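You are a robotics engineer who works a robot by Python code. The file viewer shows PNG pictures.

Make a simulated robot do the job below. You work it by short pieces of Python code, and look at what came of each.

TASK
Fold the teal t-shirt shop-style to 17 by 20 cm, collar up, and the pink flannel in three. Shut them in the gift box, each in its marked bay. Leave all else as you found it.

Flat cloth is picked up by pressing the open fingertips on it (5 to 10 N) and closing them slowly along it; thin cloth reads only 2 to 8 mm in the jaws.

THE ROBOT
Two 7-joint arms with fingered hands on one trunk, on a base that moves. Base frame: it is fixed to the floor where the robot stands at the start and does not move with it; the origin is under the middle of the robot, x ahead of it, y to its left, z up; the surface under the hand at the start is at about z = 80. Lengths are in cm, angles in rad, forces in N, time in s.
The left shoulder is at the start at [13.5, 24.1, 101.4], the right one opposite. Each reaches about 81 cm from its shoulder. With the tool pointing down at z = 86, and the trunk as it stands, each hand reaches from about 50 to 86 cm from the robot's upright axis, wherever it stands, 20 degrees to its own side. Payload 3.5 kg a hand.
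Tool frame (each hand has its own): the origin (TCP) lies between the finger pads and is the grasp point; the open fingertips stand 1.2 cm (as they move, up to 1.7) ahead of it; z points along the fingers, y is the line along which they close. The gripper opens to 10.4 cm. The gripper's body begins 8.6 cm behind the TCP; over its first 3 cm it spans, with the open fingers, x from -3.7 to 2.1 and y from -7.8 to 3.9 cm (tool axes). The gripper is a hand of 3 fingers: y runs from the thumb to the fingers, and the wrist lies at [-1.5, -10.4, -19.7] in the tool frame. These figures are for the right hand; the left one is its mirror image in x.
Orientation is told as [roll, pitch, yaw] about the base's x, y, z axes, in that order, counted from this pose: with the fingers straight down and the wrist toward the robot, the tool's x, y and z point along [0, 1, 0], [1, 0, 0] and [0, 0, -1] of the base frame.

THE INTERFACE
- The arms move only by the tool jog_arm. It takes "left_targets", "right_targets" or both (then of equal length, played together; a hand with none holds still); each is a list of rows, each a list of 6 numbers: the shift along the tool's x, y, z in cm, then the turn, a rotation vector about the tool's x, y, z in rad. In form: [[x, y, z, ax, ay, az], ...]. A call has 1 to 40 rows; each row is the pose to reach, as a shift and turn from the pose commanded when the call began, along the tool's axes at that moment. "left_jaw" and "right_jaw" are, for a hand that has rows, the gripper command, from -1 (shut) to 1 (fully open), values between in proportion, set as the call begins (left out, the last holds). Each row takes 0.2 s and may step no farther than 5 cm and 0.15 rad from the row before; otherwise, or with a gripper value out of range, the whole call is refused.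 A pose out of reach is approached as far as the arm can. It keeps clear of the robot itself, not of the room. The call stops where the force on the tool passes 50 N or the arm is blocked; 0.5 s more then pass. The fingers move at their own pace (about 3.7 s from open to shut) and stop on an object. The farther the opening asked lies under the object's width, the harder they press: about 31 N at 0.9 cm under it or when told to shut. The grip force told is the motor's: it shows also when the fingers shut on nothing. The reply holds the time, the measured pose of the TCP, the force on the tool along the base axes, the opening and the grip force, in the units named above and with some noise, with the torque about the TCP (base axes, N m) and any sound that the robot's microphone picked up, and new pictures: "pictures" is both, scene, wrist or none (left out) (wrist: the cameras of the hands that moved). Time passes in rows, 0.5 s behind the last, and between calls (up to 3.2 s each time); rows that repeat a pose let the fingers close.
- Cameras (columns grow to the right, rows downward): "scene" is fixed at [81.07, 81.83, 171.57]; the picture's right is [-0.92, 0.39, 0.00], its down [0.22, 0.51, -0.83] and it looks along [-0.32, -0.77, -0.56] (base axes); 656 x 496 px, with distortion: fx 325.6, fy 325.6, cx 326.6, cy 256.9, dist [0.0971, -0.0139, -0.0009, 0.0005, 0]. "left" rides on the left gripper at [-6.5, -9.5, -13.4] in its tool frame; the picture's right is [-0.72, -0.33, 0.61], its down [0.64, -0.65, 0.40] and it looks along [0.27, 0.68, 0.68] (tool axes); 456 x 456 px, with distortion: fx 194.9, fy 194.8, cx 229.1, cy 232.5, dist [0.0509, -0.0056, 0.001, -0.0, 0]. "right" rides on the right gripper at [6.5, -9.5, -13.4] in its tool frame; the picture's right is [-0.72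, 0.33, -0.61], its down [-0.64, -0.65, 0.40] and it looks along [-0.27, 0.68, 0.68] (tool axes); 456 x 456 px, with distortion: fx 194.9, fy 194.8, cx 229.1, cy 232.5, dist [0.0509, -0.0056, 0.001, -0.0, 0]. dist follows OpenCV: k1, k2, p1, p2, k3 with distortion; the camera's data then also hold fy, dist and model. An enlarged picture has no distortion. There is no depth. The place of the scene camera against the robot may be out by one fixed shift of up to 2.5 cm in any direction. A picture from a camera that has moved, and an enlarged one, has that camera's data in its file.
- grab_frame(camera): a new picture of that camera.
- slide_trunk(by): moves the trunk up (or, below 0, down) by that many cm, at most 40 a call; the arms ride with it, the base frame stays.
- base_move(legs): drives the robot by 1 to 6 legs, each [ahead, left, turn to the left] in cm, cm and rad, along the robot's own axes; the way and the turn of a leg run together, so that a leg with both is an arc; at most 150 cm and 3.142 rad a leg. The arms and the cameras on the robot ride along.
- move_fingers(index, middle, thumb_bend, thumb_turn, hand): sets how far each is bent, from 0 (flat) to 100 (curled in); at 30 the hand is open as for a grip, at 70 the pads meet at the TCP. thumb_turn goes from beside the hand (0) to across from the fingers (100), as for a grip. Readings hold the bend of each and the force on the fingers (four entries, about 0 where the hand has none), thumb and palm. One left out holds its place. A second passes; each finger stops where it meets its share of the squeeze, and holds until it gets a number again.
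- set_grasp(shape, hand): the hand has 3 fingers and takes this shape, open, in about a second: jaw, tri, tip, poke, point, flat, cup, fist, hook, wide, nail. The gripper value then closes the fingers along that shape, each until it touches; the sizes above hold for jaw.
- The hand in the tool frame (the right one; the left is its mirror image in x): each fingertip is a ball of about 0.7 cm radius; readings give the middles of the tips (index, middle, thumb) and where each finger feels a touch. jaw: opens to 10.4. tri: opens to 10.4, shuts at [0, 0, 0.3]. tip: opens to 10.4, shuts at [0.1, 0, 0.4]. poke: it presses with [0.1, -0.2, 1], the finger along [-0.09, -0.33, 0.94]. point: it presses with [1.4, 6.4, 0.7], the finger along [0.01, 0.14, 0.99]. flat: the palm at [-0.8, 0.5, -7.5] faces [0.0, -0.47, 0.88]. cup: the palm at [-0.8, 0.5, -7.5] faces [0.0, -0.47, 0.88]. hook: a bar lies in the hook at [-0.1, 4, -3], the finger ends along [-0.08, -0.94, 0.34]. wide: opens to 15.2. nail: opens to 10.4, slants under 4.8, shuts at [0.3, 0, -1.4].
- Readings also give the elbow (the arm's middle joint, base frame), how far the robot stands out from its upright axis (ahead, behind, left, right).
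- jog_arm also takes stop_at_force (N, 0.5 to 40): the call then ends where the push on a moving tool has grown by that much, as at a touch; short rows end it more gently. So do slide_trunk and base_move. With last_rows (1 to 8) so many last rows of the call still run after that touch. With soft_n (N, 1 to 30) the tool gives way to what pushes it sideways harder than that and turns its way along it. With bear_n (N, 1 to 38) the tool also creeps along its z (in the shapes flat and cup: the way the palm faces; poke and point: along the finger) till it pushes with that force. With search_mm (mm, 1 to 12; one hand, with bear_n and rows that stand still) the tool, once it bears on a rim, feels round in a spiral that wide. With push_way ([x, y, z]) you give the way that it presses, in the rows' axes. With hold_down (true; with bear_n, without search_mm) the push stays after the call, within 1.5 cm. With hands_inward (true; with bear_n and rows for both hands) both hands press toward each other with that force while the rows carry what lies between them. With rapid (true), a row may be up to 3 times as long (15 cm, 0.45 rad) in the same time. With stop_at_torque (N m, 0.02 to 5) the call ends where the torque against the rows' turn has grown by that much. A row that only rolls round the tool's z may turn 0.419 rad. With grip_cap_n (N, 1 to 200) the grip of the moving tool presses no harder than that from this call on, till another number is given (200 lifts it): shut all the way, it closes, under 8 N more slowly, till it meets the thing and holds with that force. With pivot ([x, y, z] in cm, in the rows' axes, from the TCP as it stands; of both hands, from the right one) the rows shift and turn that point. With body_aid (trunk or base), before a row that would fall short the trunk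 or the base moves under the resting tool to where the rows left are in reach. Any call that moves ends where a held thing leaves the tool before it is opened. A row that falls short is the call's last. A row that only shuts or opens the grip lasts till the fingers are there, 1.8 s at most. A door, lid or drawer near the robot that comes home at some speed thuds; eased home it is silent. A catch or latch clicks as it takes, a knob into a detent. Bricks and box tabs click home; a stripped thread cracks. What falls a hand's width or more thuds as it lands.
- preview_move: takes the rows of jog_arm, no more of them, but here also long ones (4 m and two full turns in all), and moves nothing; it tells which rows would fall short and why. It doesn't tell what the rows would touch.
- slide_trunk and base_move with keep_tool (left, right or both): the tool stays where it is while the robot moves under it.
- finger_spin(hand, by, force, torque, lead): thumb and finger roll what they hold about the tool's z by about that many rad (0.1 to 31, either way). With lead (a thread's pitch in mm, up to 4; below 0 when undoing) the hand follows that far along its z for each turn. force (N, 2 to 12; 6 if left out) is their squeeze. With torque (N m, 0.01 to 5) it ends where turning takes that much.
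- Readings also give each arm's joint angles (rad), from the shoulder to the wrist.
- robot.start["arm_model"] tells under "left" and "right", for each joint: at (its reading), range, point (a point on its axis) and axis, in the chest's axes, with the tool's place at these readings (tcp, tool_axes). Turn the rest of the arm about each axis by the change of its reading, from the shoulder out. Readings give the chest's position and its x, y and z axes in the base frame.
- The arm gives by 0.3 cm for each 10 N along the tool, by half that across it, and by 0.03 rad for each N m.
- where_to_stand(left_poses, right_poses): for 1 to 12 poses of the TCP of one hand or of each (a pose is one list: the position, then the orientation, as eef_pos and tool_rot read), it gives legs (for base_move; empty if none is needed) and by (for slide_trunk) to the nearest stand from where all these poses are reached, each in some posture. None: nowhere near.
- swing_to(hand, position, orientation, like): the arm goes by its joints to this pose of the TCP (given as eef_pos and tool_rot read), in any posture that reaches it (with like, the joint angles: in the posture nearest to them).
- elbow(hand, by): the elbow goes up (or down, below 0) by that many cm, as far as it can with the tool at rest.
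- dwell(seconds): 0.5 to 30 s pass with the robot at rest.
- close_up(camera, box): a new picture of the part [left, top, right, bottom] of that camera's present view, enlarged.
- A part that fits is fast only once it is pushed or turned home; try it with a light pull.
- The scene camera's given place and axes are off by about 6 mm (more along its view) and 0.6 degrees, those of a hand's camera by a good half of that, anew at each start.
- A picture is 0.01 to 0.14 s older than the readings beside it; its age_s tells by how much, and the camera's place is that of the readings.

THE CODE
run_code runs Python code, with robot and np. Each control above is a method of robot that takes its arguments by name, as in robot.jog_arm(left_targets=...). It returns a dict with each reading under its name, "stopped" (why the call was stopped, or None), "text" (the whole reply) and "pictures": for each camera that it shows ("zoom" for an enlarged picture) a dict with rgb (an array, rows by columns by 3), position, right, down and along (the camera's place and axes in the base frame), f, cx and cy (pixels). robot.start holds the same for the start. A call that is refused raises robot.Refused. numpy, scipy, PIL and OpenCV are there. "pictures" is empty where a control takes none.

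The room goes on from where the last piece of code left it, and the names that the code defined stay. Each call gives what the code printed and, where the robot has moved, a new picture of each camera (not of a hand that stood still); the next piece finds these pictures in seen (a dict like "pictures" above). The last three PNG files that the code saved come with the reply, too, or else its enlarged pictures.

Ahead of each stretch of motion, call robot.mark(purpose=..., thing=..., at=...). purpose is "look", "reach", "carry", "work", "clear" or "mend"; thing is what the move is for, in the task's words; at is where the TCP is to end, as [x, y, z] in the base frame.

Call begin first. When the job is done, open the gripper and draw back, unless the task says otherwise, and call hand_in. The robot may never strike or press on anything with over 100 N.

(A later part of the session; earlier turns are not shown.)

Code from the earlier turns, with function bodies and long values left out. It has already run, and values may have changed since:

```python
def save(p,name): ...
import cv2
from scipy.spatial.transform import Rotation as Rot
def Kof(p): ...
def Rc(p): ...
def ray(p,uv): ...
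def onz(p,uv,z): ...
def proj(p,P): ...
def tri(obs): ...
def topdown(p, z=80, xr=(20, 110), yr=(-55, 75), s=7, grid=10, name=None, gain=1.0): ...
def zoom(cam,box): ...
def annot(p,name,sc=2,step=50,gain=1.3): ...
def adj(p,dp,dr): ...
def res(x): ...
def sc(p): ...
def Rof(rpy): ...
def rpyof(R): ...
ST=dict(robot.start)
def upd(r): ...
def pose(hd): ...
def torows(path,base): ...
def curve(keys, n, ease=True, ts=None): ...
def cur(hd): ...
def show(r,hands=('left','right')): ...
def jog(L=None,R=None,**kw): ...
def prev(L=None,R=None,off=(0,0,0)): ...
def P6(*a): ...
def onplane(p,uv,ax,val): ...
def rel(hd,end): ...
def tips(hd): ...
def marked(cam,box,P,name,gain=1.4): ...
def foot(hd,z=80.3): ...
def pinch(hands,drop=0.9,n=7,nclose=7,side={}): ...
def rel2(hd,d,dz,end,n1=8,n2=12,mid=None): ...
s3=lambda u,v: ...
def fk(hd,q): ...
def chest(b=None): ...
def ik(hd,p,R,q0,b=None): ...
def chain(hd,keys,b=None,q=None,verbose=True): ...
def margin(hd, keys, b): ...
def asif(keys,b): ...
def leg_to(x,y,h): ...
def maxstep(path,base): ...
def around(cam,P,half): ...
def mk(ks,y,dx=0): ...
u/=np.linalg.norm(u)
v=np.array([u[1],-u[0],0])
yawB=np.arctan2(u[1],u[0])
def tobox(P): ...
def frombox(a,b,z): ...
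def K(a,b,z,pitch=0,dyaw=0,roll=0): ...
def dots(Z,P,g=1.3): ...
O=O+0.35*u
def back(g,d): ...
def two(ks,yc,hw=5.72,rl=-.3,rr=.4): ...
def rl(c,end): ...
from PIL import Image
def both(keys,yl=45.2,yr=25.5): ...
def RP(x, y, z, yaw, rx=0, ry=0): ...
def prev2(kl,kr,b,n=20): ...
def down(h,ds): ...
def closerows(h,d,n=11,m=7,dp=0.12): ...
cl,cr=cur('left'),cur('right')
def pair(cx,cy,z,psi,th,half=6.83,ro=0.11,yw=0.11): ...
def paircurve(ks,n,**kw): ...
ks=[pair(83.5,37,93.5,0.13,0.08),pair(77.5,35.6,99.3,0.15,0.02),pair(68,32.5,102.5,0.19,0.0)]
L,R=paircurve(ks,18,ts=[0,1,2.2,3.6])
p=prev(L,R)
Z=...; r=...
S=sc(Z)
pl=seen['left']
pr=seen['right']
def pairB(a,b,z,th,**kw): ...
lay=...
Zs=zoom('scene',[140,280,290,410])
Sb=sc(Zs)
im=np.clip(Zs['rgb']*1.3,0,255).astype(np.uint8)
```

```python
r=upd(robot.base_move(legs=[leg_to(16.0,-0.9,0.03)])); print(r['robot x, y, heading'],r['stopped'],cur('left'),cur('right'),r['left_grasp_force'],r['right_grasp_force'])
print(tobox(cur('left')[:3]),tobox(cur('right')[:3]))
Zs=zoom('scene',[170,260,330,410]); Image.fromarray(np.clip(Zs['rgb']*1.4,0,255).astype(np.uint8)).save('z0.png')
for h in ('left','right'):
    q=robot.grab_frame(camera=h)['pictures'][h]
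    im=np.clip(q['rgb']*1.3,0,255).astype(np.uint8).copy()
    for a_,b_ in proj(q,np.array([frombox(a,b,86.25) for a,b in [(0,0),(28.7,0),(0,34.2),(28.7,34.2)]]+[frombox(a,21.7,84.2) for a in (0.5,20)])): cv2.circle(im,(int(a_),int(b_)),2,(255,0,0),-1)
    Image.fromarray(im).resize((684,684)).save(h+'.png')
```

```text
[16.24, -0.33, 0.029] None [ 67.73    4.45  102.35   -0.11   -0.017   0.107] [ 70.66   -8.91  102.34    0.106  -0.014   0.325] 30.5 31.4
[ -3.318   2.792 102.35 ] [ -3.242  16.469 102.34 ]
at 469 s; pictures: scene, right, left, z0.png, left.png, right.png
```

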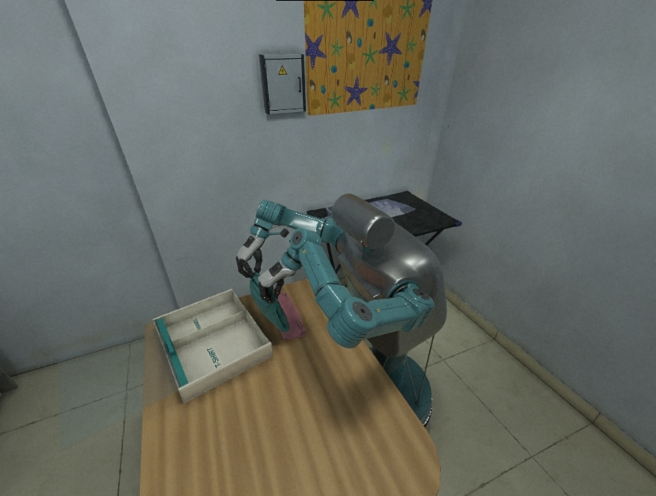

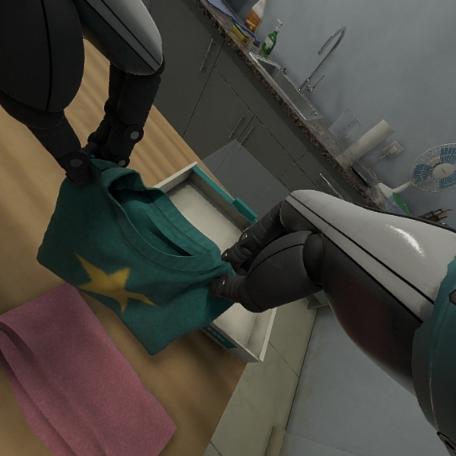

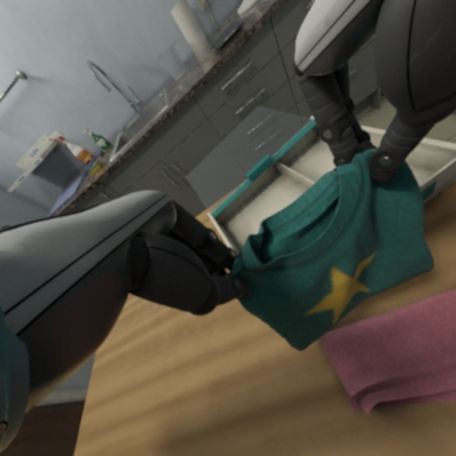

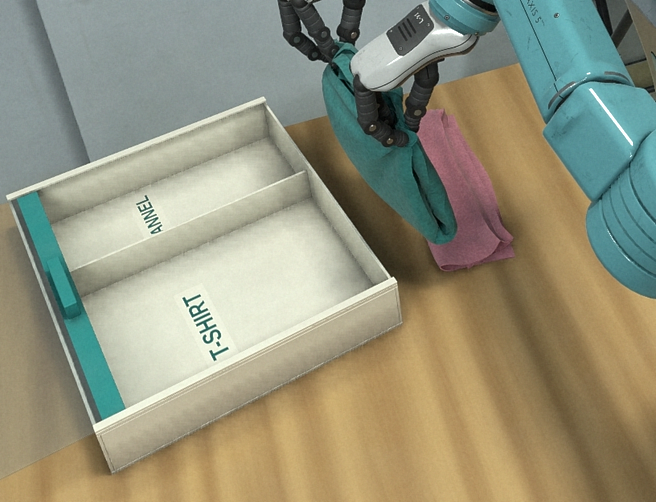

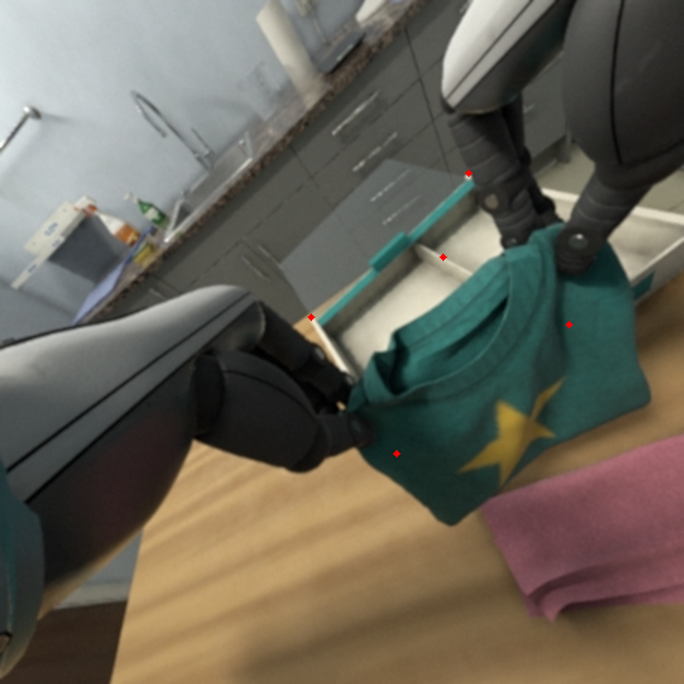

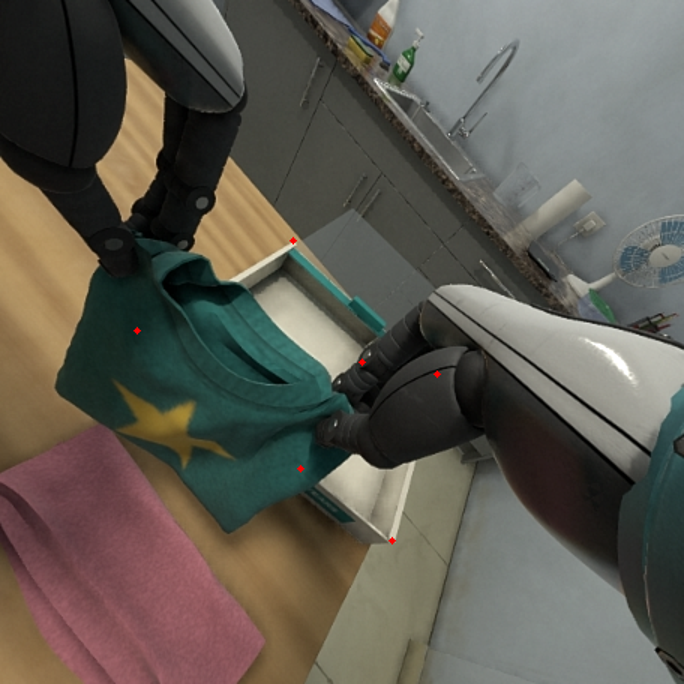

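```python
lay=[pairB(1,10.9,99.9,0.0),pairB(5.2,11.1,98,0.03),pairB(10.2,11.1,94.5,0.06),pairB(14.7,11.1,89.8,0.08),pairB(18.0,11.1,86.2,0.1)]
L,R=paircurve(lay,22)
p=prev(L,R)
if 'every row' in p['text']:
    r=jog(L,R)
    Zs=zoom('scene',[150,280,290,410]); Image.fromarray(np.clip(Zs['rgb']*1.4,0,255).astype(np.uint8)).save('z0.png')
```

```text
every row is in reach
left fingertips at the last pose, as now bent (base frame): [[89.3, 6.8, 85.8], [88.9, 8.5, 85.7], [87.7, 7.2, 85.9]]
right fingertips at the last pose, as now bent (base frame): [[91.7, -5.2, 85.9], [92.4, -6.9, 85.6], [90.5, -6.4, 85.9]]
t 473.8 stopped None
  left [88.91  7.34 86.19] [-0.12   0.08   0.101] F [0.1 0.3 0.1] w 0.0 g 31.3 ff [0.1, 0.1, 0.0, 0.1, 0.0, 0.0]
  right [91.75 -5.99 86.23] [0.119 0.084 0.319] F [-0.3  0.3 -0.4] w 0.0 g 31.1 ff [0.0, 0.0, 0.0, 0.0, 0.0, 0.0]
at 474 s; pictures: scene, right, left, z0.png
```

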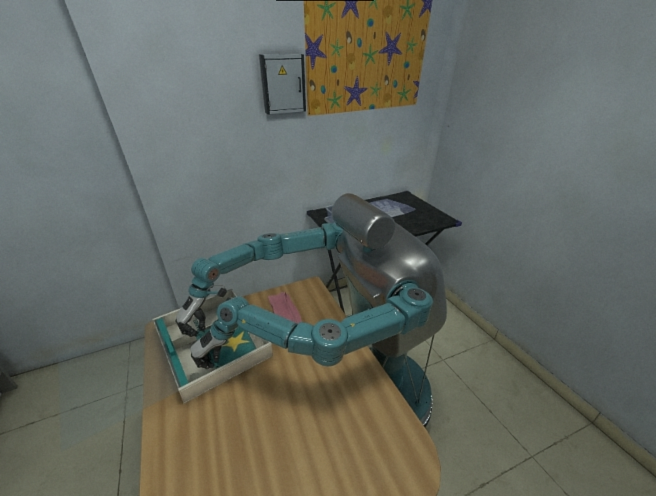

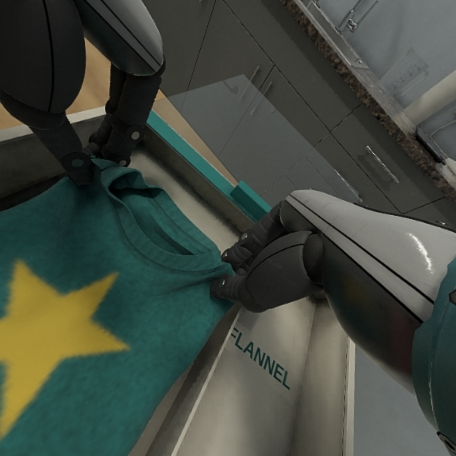

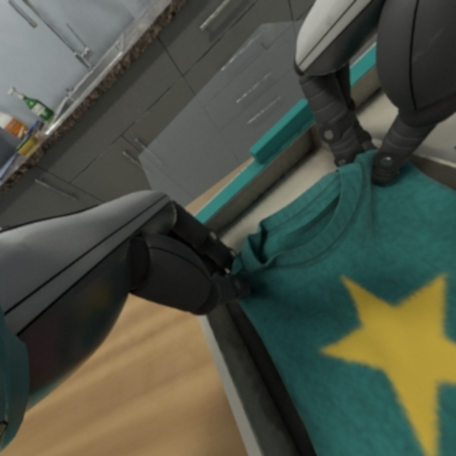

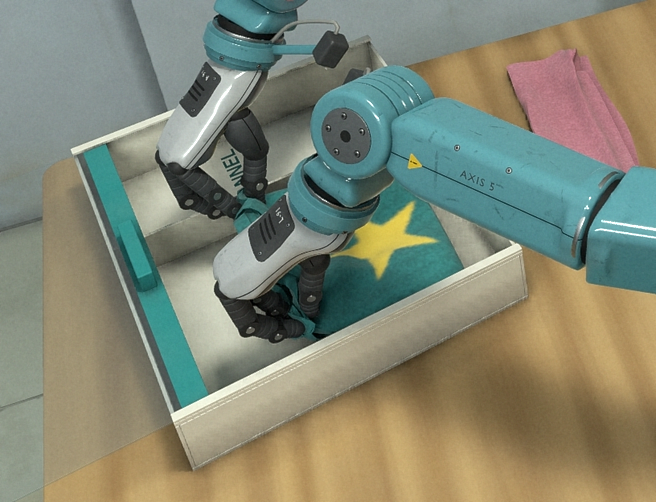

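```python
L,R=paircurve([pairB(18.7,11.1,84.2,0.1),pairB(18.8,11.1,82.6,0.1)],6)
p=prev(L,R)
if 'every row' in p['text']:
    r=jog(L,R)
    robot.mark(purpose='clear',thing='teal t-shirt packet',at=list(frombox(19,11,90)))
    L,R=paircurve([pairB(19.6,11.1,82.7,0.02)],7)
    r=jog(L,R,left_jaw=-0.4,right_jaw=-0.4)
    Zs=zoom('scene',[165,305,265,400]); Image.fromarray(np.clip(Zs['rgb']*1.5,0,255).astype(np.uint8)).save('z0.png')
```

```text
every row is in reach
left fingertips at the last pose, as now bent (base frame): [[90.1, 7.1, 82.2], [89.6, 8.8, 82.1], [88.3, 7.4, 82.4]]
right fingertips at the last pose, as now bent (base frame): [[92.5, -5.0, 82.2], [93.1, -6.7, 82.0], [91.3, -6.1, 82.3]]
t 479.0 stopped None
  left [89.64  7.7  82.68] [-0.124  0.092  0.101] F [0.8 0.7 0.9] w 0.0 g 31.2 ff [0.1, 0.1, 0.0, 0.0, 0.0, 0.0]
  right [92.47 -5.67 82.63] [0.126 0.089 0.319] F [0.3 0.5 1. ] w 0.0 g 31.3 ff [0.0, 0.1, 0.0, 0.0, 0.0, 0.0]
t 480.9 stopped None
  left [90.41  7.81 82.63] [-0.108  0.01   0.101] F [0.  0.3 0.2] w 3.22 g 0.0 ff [0.0, 0.1, 0.0, 0.0, 0.0, 0.1]
  right [93.3  -5.63 82.64] [0.108 0.014 0.319] F [-0.2  0.4 -0.1] w 3.18 g 0.2 ff [0.0, 0.1, 0.0, 0.0, 0.0, 0.1]
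at 481 s; pictures: scene, right, left, z0.png
```

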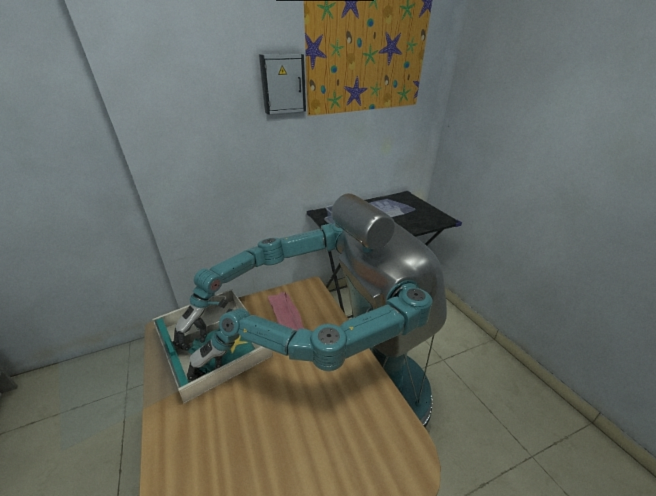

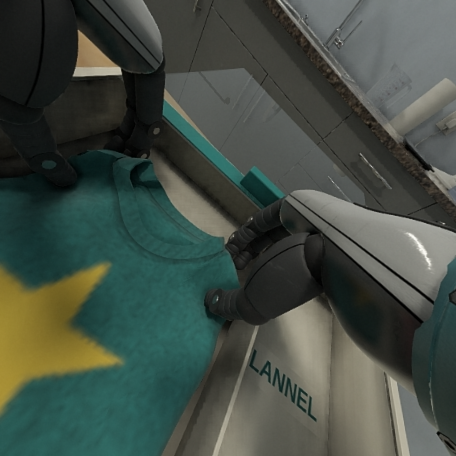

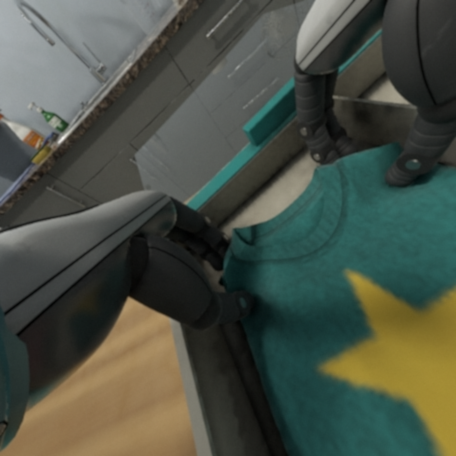

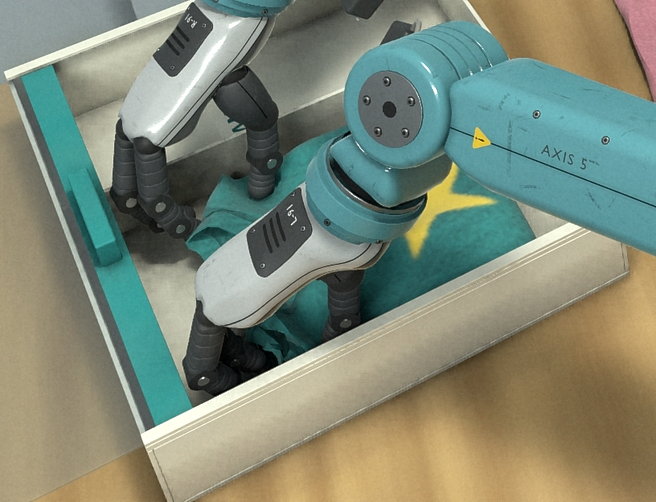

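```python
ks=[pairB(20.5,11.1,83.7,-0.22),pairB(20.2,11.1,87.5,-0.25),pairB(15,11.1,94,-0.15,half=8)]
kl=[k[0] for k in ks]+[[72,16,98,0,0,-0.15]]; kr=[k[1] for k in ks]+[[72,-13,97,0,0,0.55]]
ts=[0,3,6,10,17]
L=curve([cur('left')]+kl,18,ts=ts,ease=False);R=curve([cur('right')]+kr,18,ts=ts,ease=False)
p=prev(L,R)
if 'every row' in p['text']:
    r=jog(L,R)
    def boxview(pic,z,name,gain=1.5,ar=(-3,30),br=(-3,37),s=18):
        H=int((ar[1]-ar[0])*s);W=int((br[1]-br[0])*s)
        A=ar[1]-(np.arange(H)+.5)/s;B=br[0]+(np.arange(W)+.5)/s
        AA,BB=np.meshgrid(A,B,indexing='ij')
        Pw=np.c_[O[0]+AA.ravel()*u[0]+BB.ravel()*v[0],O[1]+AA.ravel()*u[1]+BB.ravel()*v[1],np.full(AA.size,z)]
        uv=proj(pic,Pw).astype(np.float32)
        im=cv2.remap(pic['rgb'],uv[:,0].reshape(H,W),uv[:,1].reshape(H,W),cv2.INTER_CUBIC); im=np.clip(im*gain,0,255).astype(np.uint8); ov=im.copy()
        for a_ in range(int(ar[0]),int(ar[1])+1):
            rr=int((ar[1]-a_)*s)
            if a_%2==0: cv2.line(ov,(0,rr),(W,rr),(255,255,255),1); cv2.putText(im,str(a_),(2,rr-2),0,0.4,(255,0,0),1); cv2.putText(ov,str(a_),(2,rr-2),0,0.4,(255,0,0),1)
        for b_ in range(int(br[0]),int(br[1])+1):
            cc=int((b_-br[0])*s)
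            if b_%2==0: cv2.line(ov,(cc,0),(cc,H),(255,255,255),1); cv2.putText(im,str(b_),(cc+2,12),0,0.4,(255,0,0),1); cv2.putText(ov,str(b_),(cc+2,12),0,0.4,(255,0,0),1)
        Image.fromarray(cv2.addWeighted(im,.75,ov,.25,0)).save(name)
    Zs=around('scene',frombox(12,12,82),55); boxview(Zs,82,'t0.png',1.4)
    Zr=around('right',frombox(12,11,82),100); boxview(Zr,82,'t1.png',1.5)
    Zl=around('left',frombox(12,11,82),100); boxview(Zl,82,'t2.png',1.4)
```

```text
every row is in reach
left fingertips at the last pose, as now bent (base frame): [[74.2, 15.1, 97.6], [74.5, 16.8, 97.6], [69.7, 16.4, 97.7]]
right fingertips at the last pose, as now bent (base frame): [[73.6, -11.3, 96.5], [74.5, -12.7, 96.5], [70.0, -14.2, 96.6]]
t 485.5 stopped None
  left [72.07 16.01 98.  ] [-0.002  0.    -0.15 ] F [ 0.3  0.1 -0.4] w 3.22 g 0.0 ff [0.0, 0.0, 0.0, 0.0, 0.0, 0.0]
  right [ 72.01 -13.02  96.86] [-0.005 -0.007  0.548] F [ 0.6  0.4 -0.1] w 3.11 g 0.0 ff [0.0, 0.1, 0.0, 0.1, 0.0, 0.0]
at 486 s; pictures: scene, right, left, t0.png, t1.png, t2.png
```

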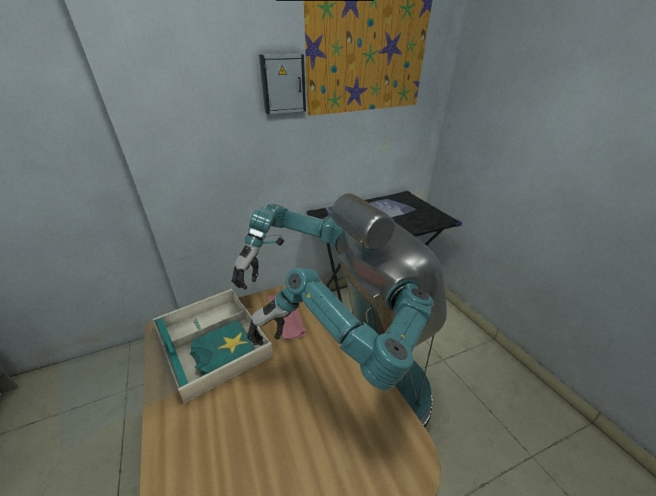

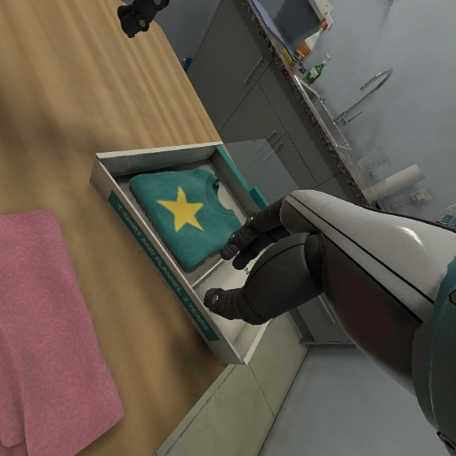

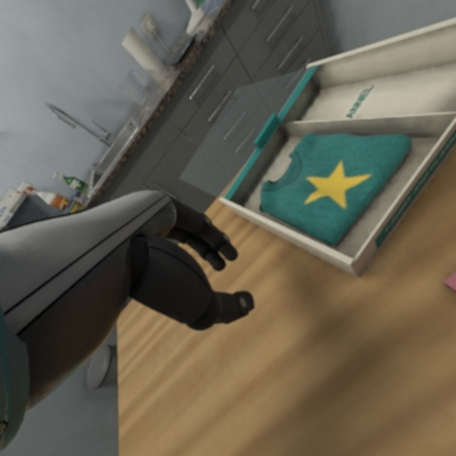

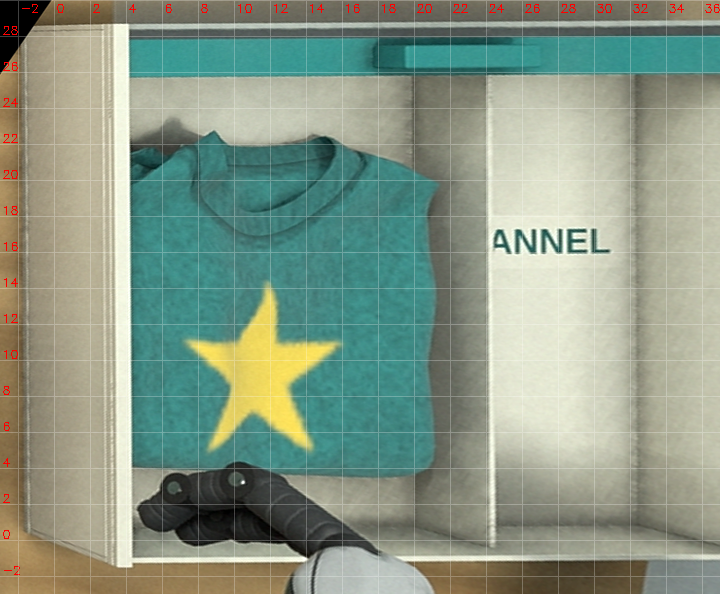

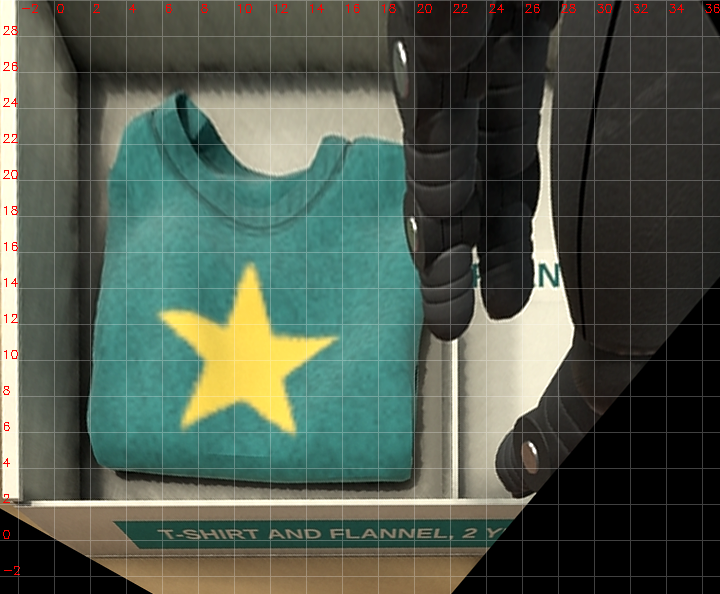

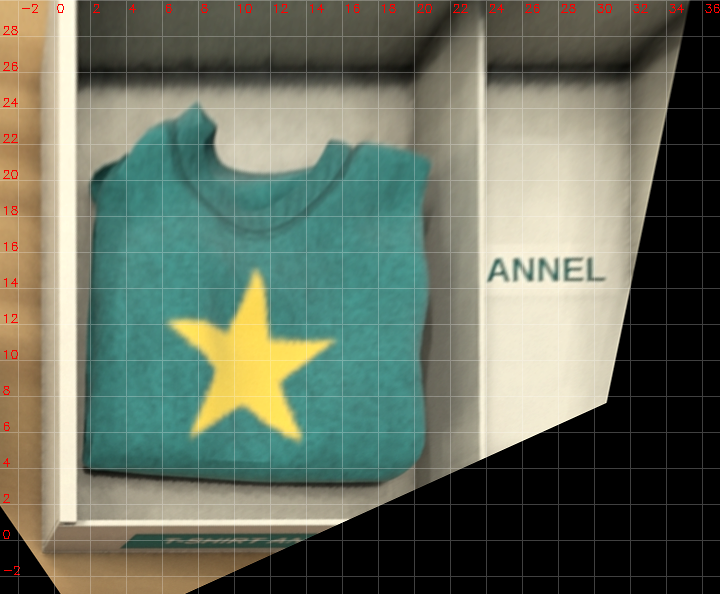

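```python
Zs=zoom('scene',[183,312,263,385]); Ss=sc(Zs); Image.fromarray(np.clip(Zs['rgb']*1.6,0,255).astype(np.uint8)).save('z0.png')
Zr=zoom('right',[122,155,242,275]); Image.fromarray(np.clip(Zr['rgb']*1.9,0,255).astype(np.uint8)).resize((912,912),Image.BICUBIC).save('z1.png')
Zl=zoom('left',[255,110,415,270]); Image.fromarray(np.clip(Zl['rgb']*1.5,0,255).astype(np.uint8)).resize((912,912),Image.BICUBIC).save('z2.png')
print(tobox(Zr['position']),tobox(Zl['position']))
```

```text
[-14.014  17.738 110.1  ] [ -7.762  -4.844 111.35 ]
at 486 s; pictures: z0.png, z1.png, z2.png
```

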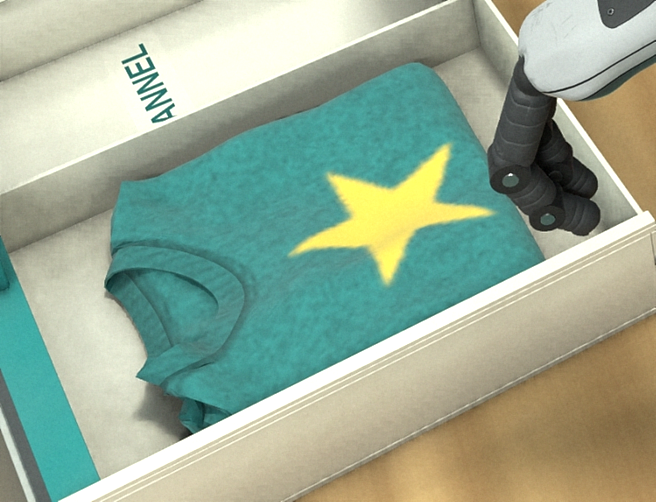

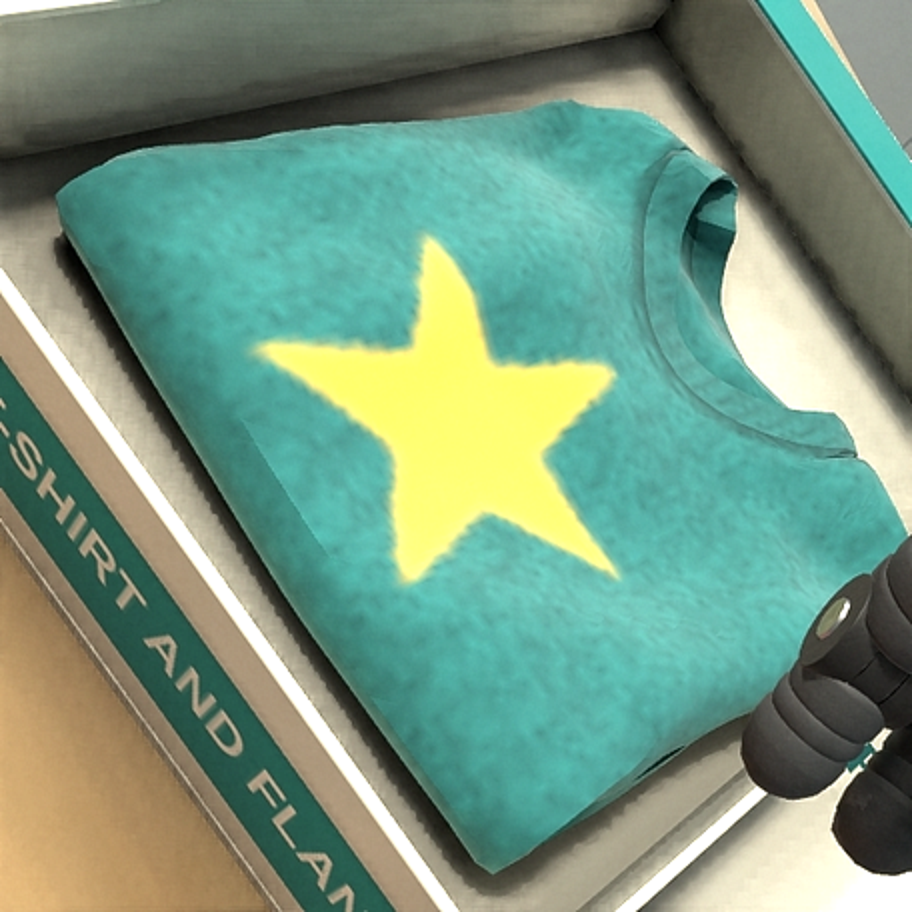

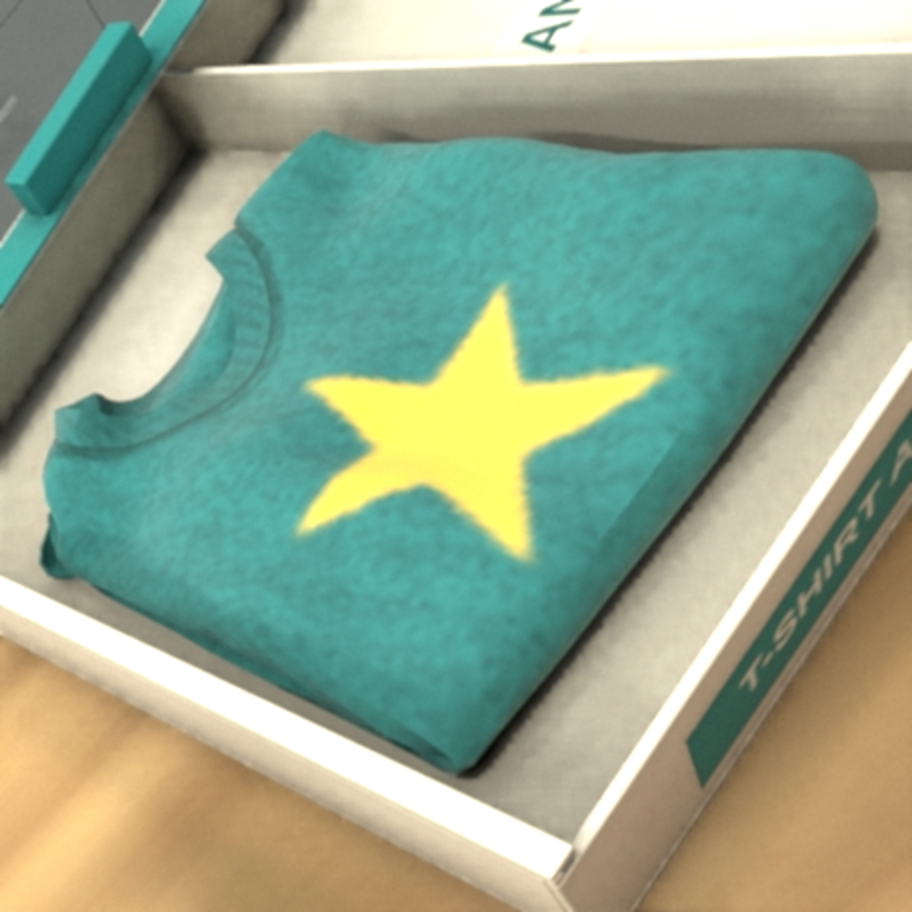

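```python
h2=lambda p_:(p_[0]/2,p_[1]/2)
pts=[('neck L',(735,182),(56,410),(136,376)),('neck R',(834,413),(206,257),(106,283)),('shoulder R',None,(323,131),(121,181)),('star top',(615,372),(305,387),(291,254)),('star L',(428,234),(298,534),(387,286)),('star R',(620,579),(503,285),(327,174)),('star bl',(252,350),(530,560),(495,213)),('star br',(403,583),(668,373),(450,144)),('crease L',(58,200),(455,770),None),('crease R',(490,868),(875,205),(425,64)),('shoulder L',(572,100),(62,575),None)]
for nm,a_,b_,c_ in pts:
    obs=([(Zr,h2(a_))] if a_ else [])+([(Zl,h2(b_))] if b_ else [])+([(Ss,c_)] if c_ else [])
    P_,e_=tri(obs); print(nm,np.round(tobox(P_),1),np.round(e_,2))
for z_ in (81.2,82,82.8):
    print(z_,'right edge',[np.round(tobox(onz(Zr,h2(q_),z_)[0])[:2],1) for q_ in [(493,873),(600,806),(690,743)]],'left edge',[np.round(tobox(onz(Zl,h2(q_),z_)[0])[:2],1) for q_ in [(455,772),(300,693),(130,608),(45,570)]])
```

```text
neck L [22.8  7.5 83.4] [0.17 0.2  0.08]
neck R [22.2 15.2 82.1] [0.12 0.16 0.08]
shoulder R [19.8 20.1 83. ] [0.14 0.14]
star top [14.5 11.  82.7] [0.26 0.32 0.16]
star L [11.4  6.1 83.1] [0.21 0.24 0.12]
star R [11.  15.8 82.1] [0.19 0.19 0.1 ]
star bl [ 5.2  7.4 83.1] [0.17 0.23 0.13]
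star br [ 5.2 13.4 82.7] [0.17 0.22 0.11]
crease L [ 4.8  2.  80.9] [0.14 0.14]
crease R [ 3.7 19.7 81.9] [0.14 0.49 0.59]
shoulder L [20.8  2.7 81. ] [0.6 0.6]
81.2 right edge [array([ 4. , 19.9]), array([ 7.3, 20.2]), array([10.7, 20.3])] left edge [array([4.5, 1.8]), array([9.4, 2. ]), array([16.4,  2.3]), array([20.7,  2.3])]
82 right edge [array([ 3.5, 19.8]), array([ 6.8, 20.1]), array([10.1, 20.3])] left edge [array([4.2, 1.7]), array([9. , 1.9]), array([15.8,  2.1]), array([20. ,  2.1])]
82.8 right edge [array([ 3. , 19.8]), array([ 6.2, 20. ]), array([ 9.4, 20.2])] left edge [array([3.8, 1.5]), array([8.5, 1.7]), array([15.2,  1.9]), array([19.2,  1.9])]
at 486 s; pictures: none, as the robot has not moved
```

```python
Zs=zoom('scene',[235,265,335,350]); Image.fromarray(np.clip(Zs['rgb']*1.5,0,255).astype(np.uint8)).save('z0.png')
topdown(sc(Zs),80.5,(35,85),(-35,12),15,5,'t0.png',1.4)
q=robot.grab_frame(camera='right')['pictures']['right']; topdown(q,81,(45,85),(-35,12),15,5,'t1.png',1.6);
```

```text
at 486 s; pictures: z0.png, t0.png, t1.png
```

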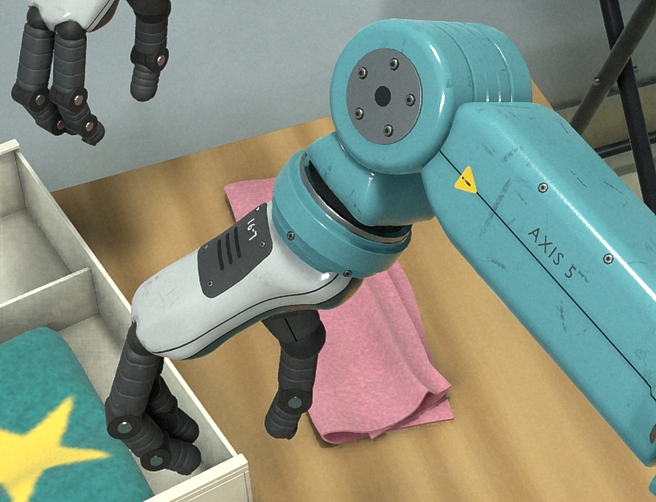

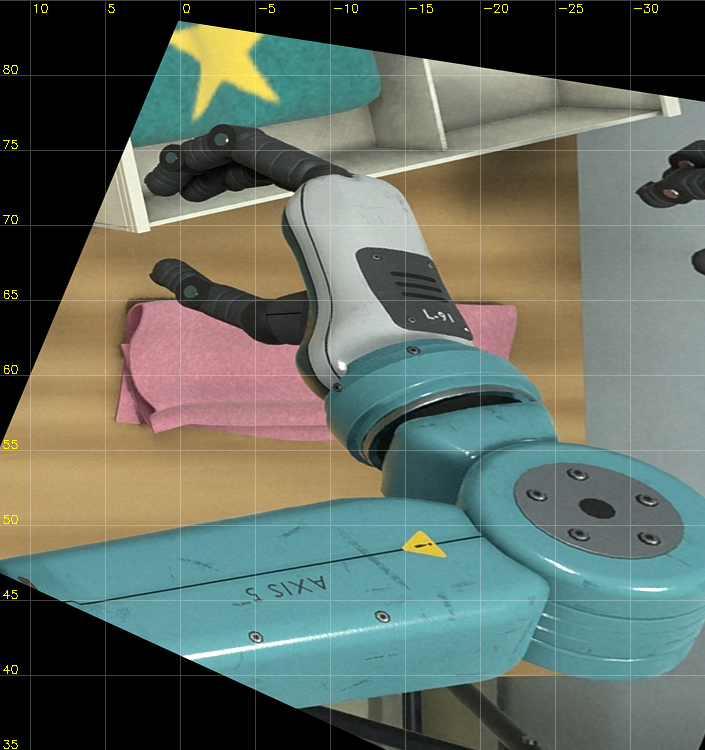

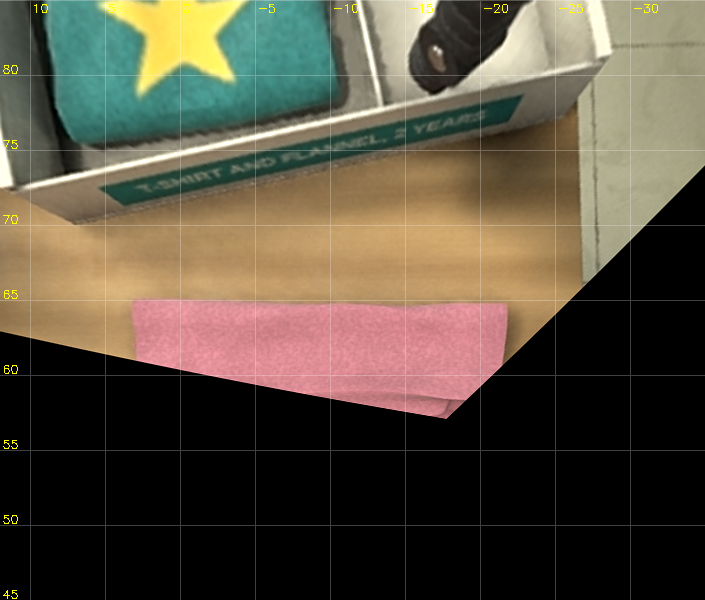

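```python
ks=[[64,2,92,0,0,-0.9],[60.8,-9,85,0,0,-1.57],[60.8,-9,81.7,0,0,-1.57],[59.5,-12.5,81.7,0,0,-0.8],[56.8,-19.0,81.7,0,0,0.03]]
kr=[[72,-30,98,0,0,0.4]]*5
p=prev(curve([cur('left')]+ks,38),curve([cur('right')]+kr,38))
print(margin('left',ks[2:],ST['robot x, y, heading']))
ks2=[[60.8,-9,85,0,0,1.57],[60.8,-9,81.7,0,0,1.57],[59.5,-12.5,81.7,0,0,0.8],[56.8,-19.0,81.7,0,0,0.03]]
p=prev(None,curve([cur('right')]+ks2,38))
```

```text
left hand would fall short: row 37, 38 (row 37: joint 2 at its end (1 is at the shoulder); short by 0.4 cm and 0.035 rad; the last pose is in reach with the trunk moved by 15.0 cm; with body_aid the robot looks for a place from which the rows are in reach)
left fingertips at the last pose, as now bent (base frame): [[59.0, -19.4, 81.2], [59.0, -17.7, 81.2], [54.3, -19.0, 81.3]]
right fingertips at the last pose, as now bent (base frame): [[73.9, -28.5, 97.6], [74.6, -30.1, 97.6], [69.9, -30.9, 97.7]]
[(np.float64(0.0), 40.3, 0.63), (np.float64(0.0), 37.1, 0.43), (np.float64(2.3), 42.8, 0.05)]
right hand would fall short: row 27, 28, 29, 30, 31, 32, 33, 34, 35, 36, 37, 38 (row 27: joint 4 at its end (1 is at the shoulder); short by 0.7 cm and 0.087 rad; the last pose is in reach with the trunk moved by 15.0 cm; with body_aid the robot looks for a place from which the rows are in reach)
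right fingertips at the last pose, as now bent (base frame): [[59.0, -18.3, 81.4], [59.1, -20.0, 81.4], [54.5, -19.1, 81.5]]
at 486 s; pictures: scene
```

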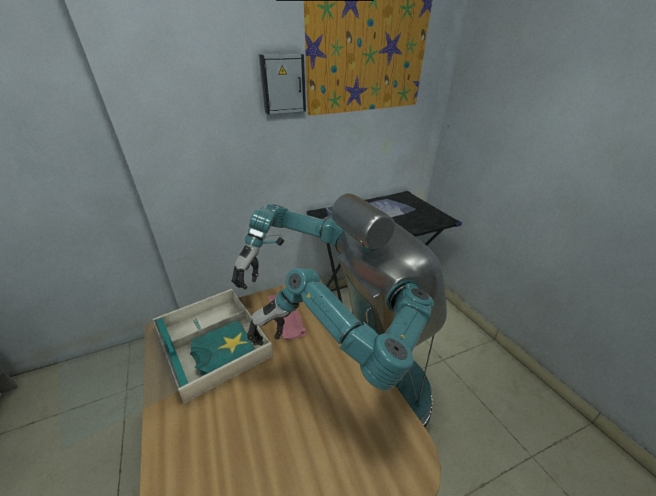

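```python
ks=[[64,0,92,0,0,-0.9],[60.4,-12,85,0,0,-1.57],[60.4,-12,81.7,0,0,-1.57],[60.0,-14.5,81.7,0,0,-0.75],[59.6,-20.4,81.7,0,0,0.08],[59.6,-20.2,86,0,0,0.0]]
for kr_ in ([72,-32,98,0,0,0.5],):
    p=prev(curve([cur('left')]+ks,39),curve([cur('right'),kr_,kr_],39,ts=[0,1,3],ease=False))
```

```text
left hand would fall short: row 33, 34, 35, 36, 37, 38, 39 (row 33: joint 2 at its end (1 is at the shoulder); short by 0.6 cm and 0.035 rad; no clear posture reaches the last pose from here; it does with the base -7.1 cm ahead and -7.1 to the left; it does with the tool turned by [-0.192, -0.192, 0.0] rad about the base axes; with body_aid the robot looks for a place from which the rows are in reach)
left fingertips at the last pose, as now bent (base frame): [[61.8, -20.7, 85.5], [61.8, -19.0, 85.5], [57.1, -20.1, 85.6]]
right fingertips at the last pose, as now bent (base frame): [[73.8, -30.3, 97.6], [74.6, -31.8, 97.6], [70.1, -33.1, 97.7]]
at 486 s; pictures: scene
```

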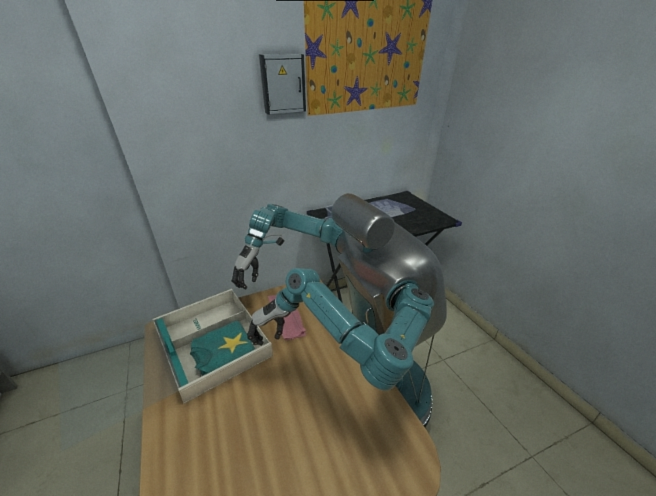

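```python
for ro in (-0.12,-0.2):
    ks=[[64,0,92,0,0,-0.9],[60.4,-12,85,0,0,-1.57],[60.4,-12,81.7,0,0,-1.57],[60.0,-14.5,81.7,ro/2,0,-0.75],[59.6,-20.0,81.7,ro,0,0.05],[59.6,-19.5,86,ro,0,-0.1]]
    kr_=[72,-32,98,0,0,0.5]
    p=prev(curve([cur('left')]+ks,39),curve([cur('right'),kr_,kr_],39,ts=[0,1,3],ease=False))
```

```text
every row is in reach
left fingertips at the last pose, as now bent (base frame): [[61.7, -20.3, 85.6], [61.9, -18.6, 85.4], [57.1, -19.2, 85.6]]
right fingertips at the last pose, as now bent (base frame): [[73.8, -30.3, 97.6], [74.6, -31.8, 97.6], [70.1, -33.1, 97.7]]
every row is in reach
left fingertips at the last pose, as now bent (base frame): [[61.7, -20.3, 85.6], [61.9, -18.7, 85.3], [57.1, -19.2, 85.6]]
right fingertips at the last pose, as now bent (base frame): [[73.8, -30.3, 97.6], [74.6, -31.8, 97.6], [70.1, -33.1, 97.7]]
at 486 s; pictures: scene
```

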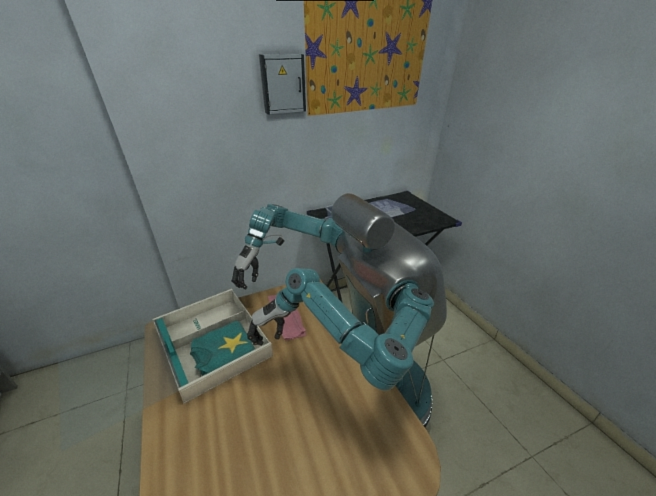

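```python
robot.mark(purpose='reach',thing='pink flannel',at=[60.4,-12,81.8])
ks=[[65,2,94,0,0,-0.85],[60.8,-10.5,87.5,0,0,-1.5],[60.4,-12,84.3,0,0,-1.57]]
kr_=[72,-32,98,0,0,0.5]
L=curve([cur('left')]+ks,16);R=curve([cur('right'),kr_,kr_],16,ts=[0,3,4],ease=False)
p=prev(L,R)
if 'every row' in p['text']:
    r=jog(L,R,left_jaw=0.8)
    print(tips('left'))
    Z=around('left',np.r_[cur('left')[:2],81],150)
    im=np.clip(Z['rgb']*1.4,0,255).astype(np.uint8)
    for a_,b_ in proj(Z,foot('left',81)): cv2.circle(im,(int(a_),int(b_)),3,(255,0,0),-1)
    Image.fromarray(im).save('z1.png')
    q=robot.grab_frame(camera='left')['pictures']['left']; topdown(q,81,(45,75),(-30,10),18,5,'t1.png',1.3);
```

```text
every row is in reach
left fingertips at the last pose, as now bent (base frame): [[59.7, -14.2, 83.8], [61.4, -14.2, 83.8], [60.3, -9.5, 83.9]]
right fingertips at the last pose, as now bent (base frame): [[73.8, -30.3, 97.6], [74.6, -31.8, 97.6], [70.1, -33.1, 97.7]]
t 489.2 stopped None
  left [ 60.31 -11.92  84.17] [-0.004  0.002 -1.576] F [ 0.  -0.1  0.1] w 9.52 g 0.0 ff [0.0, 0.0, 0.1, 0.0, 0.0, 0.1]
  right [ 72.08 -32.03  97.99] [ 0.002 -0.003  0.51 ] F [ 0.4  0.5 -0.1] w 3.11 g 0.0 ff [0.1, 0.0, 0.1, 0.0, 0.0, 0.0]
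[[ 59.66  -17.276  83.742]
 [ 61.4   -17.325  83.795]
 [ 60.387  -6.49   83.871]]
at 489 s; pictures: scene, right, left, z1.png, t1.png
```

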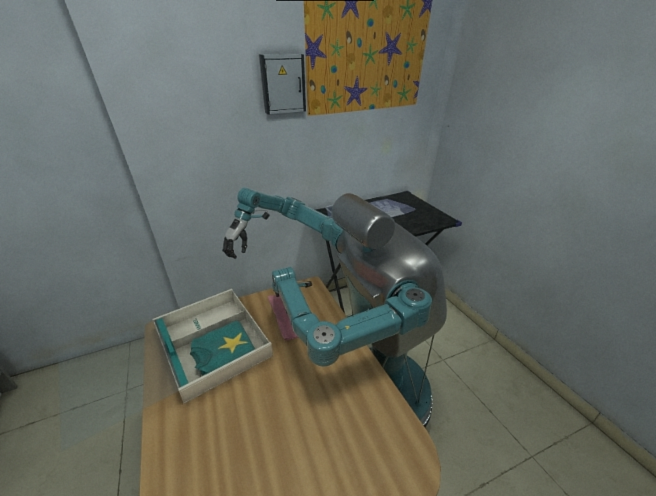

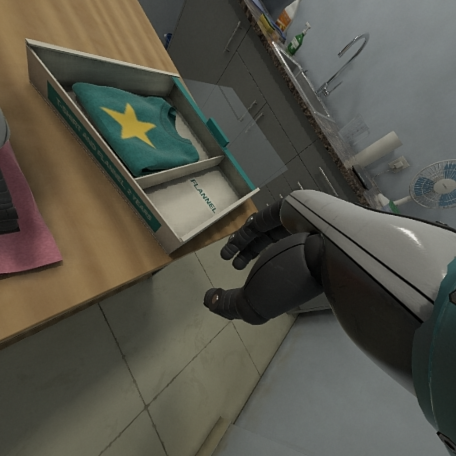

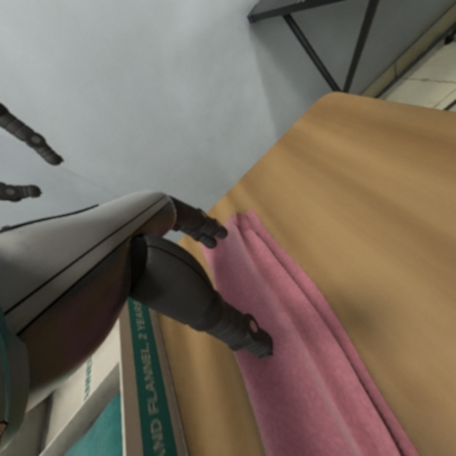

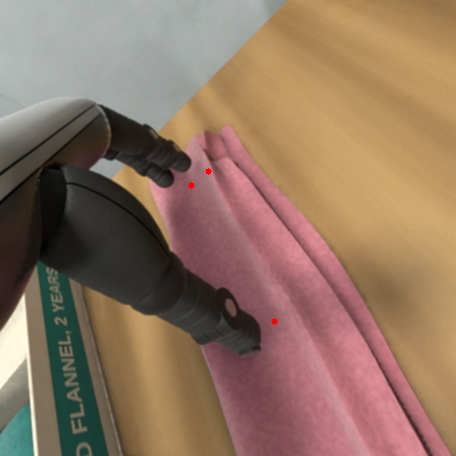

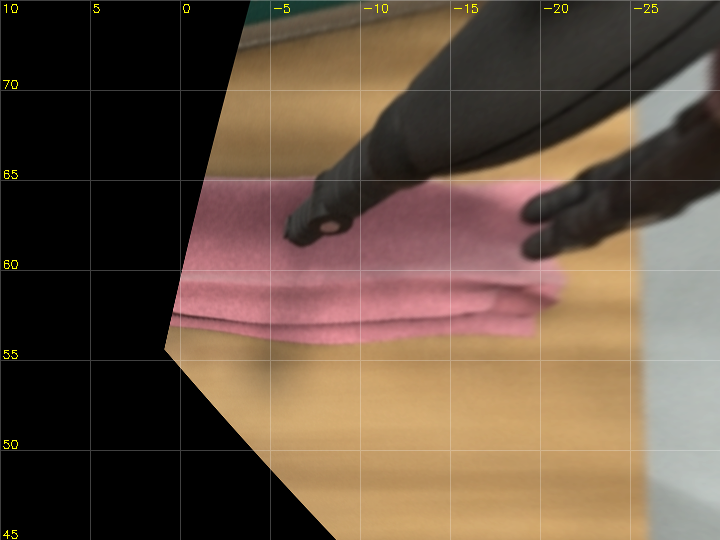

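```python
r=jog(curve([cur('left'),[60.5,-12,82.6,0,0,-1.57]],2,ease=False),None)
r=upd(robot.jog_arm(left_targets=[[0,0,z,0,0,0] for z in (0.4,0.7,0.85,0.85,0.85)],bear_n=4)); show(r,['left']); print(tips('left'))
c=cur('left'); z0=c[2]
robot.mark(purpose='work',thing='pink flannel',at=[59.6,-20,z0])
ks=[[60.1,-14.3,z0,-0.06,0,-0.75],[59.6,-20.0,z0+0.05,-0.14,0,0.05]]
L=curve([c]+ks,26)
p=prev(L,None)
if 'every row' in p['text'] and 2<r['left_ft_force'][2]<9:
    r=jog(L,None,bear_n=4)
    q=robot.grab_frame(camera='left')['pictures']['left']; topdown(q,81,(40,85),(-32,0),16,5,'t1.png',1.3);
    Zs=zoom('scene',[235,255,345,350]); Image.fromarray(np.clip(Zs['rgb']*1.5,0,255).astype(np.uint8)).save('z0.png')
```

```text
t 489.9 stopped None
  left [ 60.51 -12.03  82.6 ] [ 0.004 -0.002 -1.569] F [ 0.  -0.2  0.5] w 9.52 g 0.0 ff [0.1, 0.1, 0.0, 0.1, 0.0, 0.0]
t 491.1 stopped None
  left [ 60.51 -12.07  81.29] [ 0.005 -0.005 -1.567] F [-0.2  0.8  3.9] w 9.48 g 0.0 ff [0.0, 0.1, 0.0, 0.1, 0.0, 0.0]
[[ 59.912 -17.434  80.894]
 [ 61.652 -17.467  80.963]
 [ 60.541  -6.641  80.953]]
every row is in reach
left fingertips at the last pose, as now bent (base frame): [[65.0, -20.3, 80.8], [65.0, -18.6, 80.6], [54.1, -20.2, 80.8]]
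t 496.9 stopped None
  left [ 59.62 -19.9   81.41] [-0.134 -0.002  0.049] F [1.  1.5 3. ] w 9.24 g 0.0 ff [0.0, 0.0, 0.1, 0.0, 0.1, 0.1]
at 497 s; pictures: scene, left, t1.png, z0.png
```

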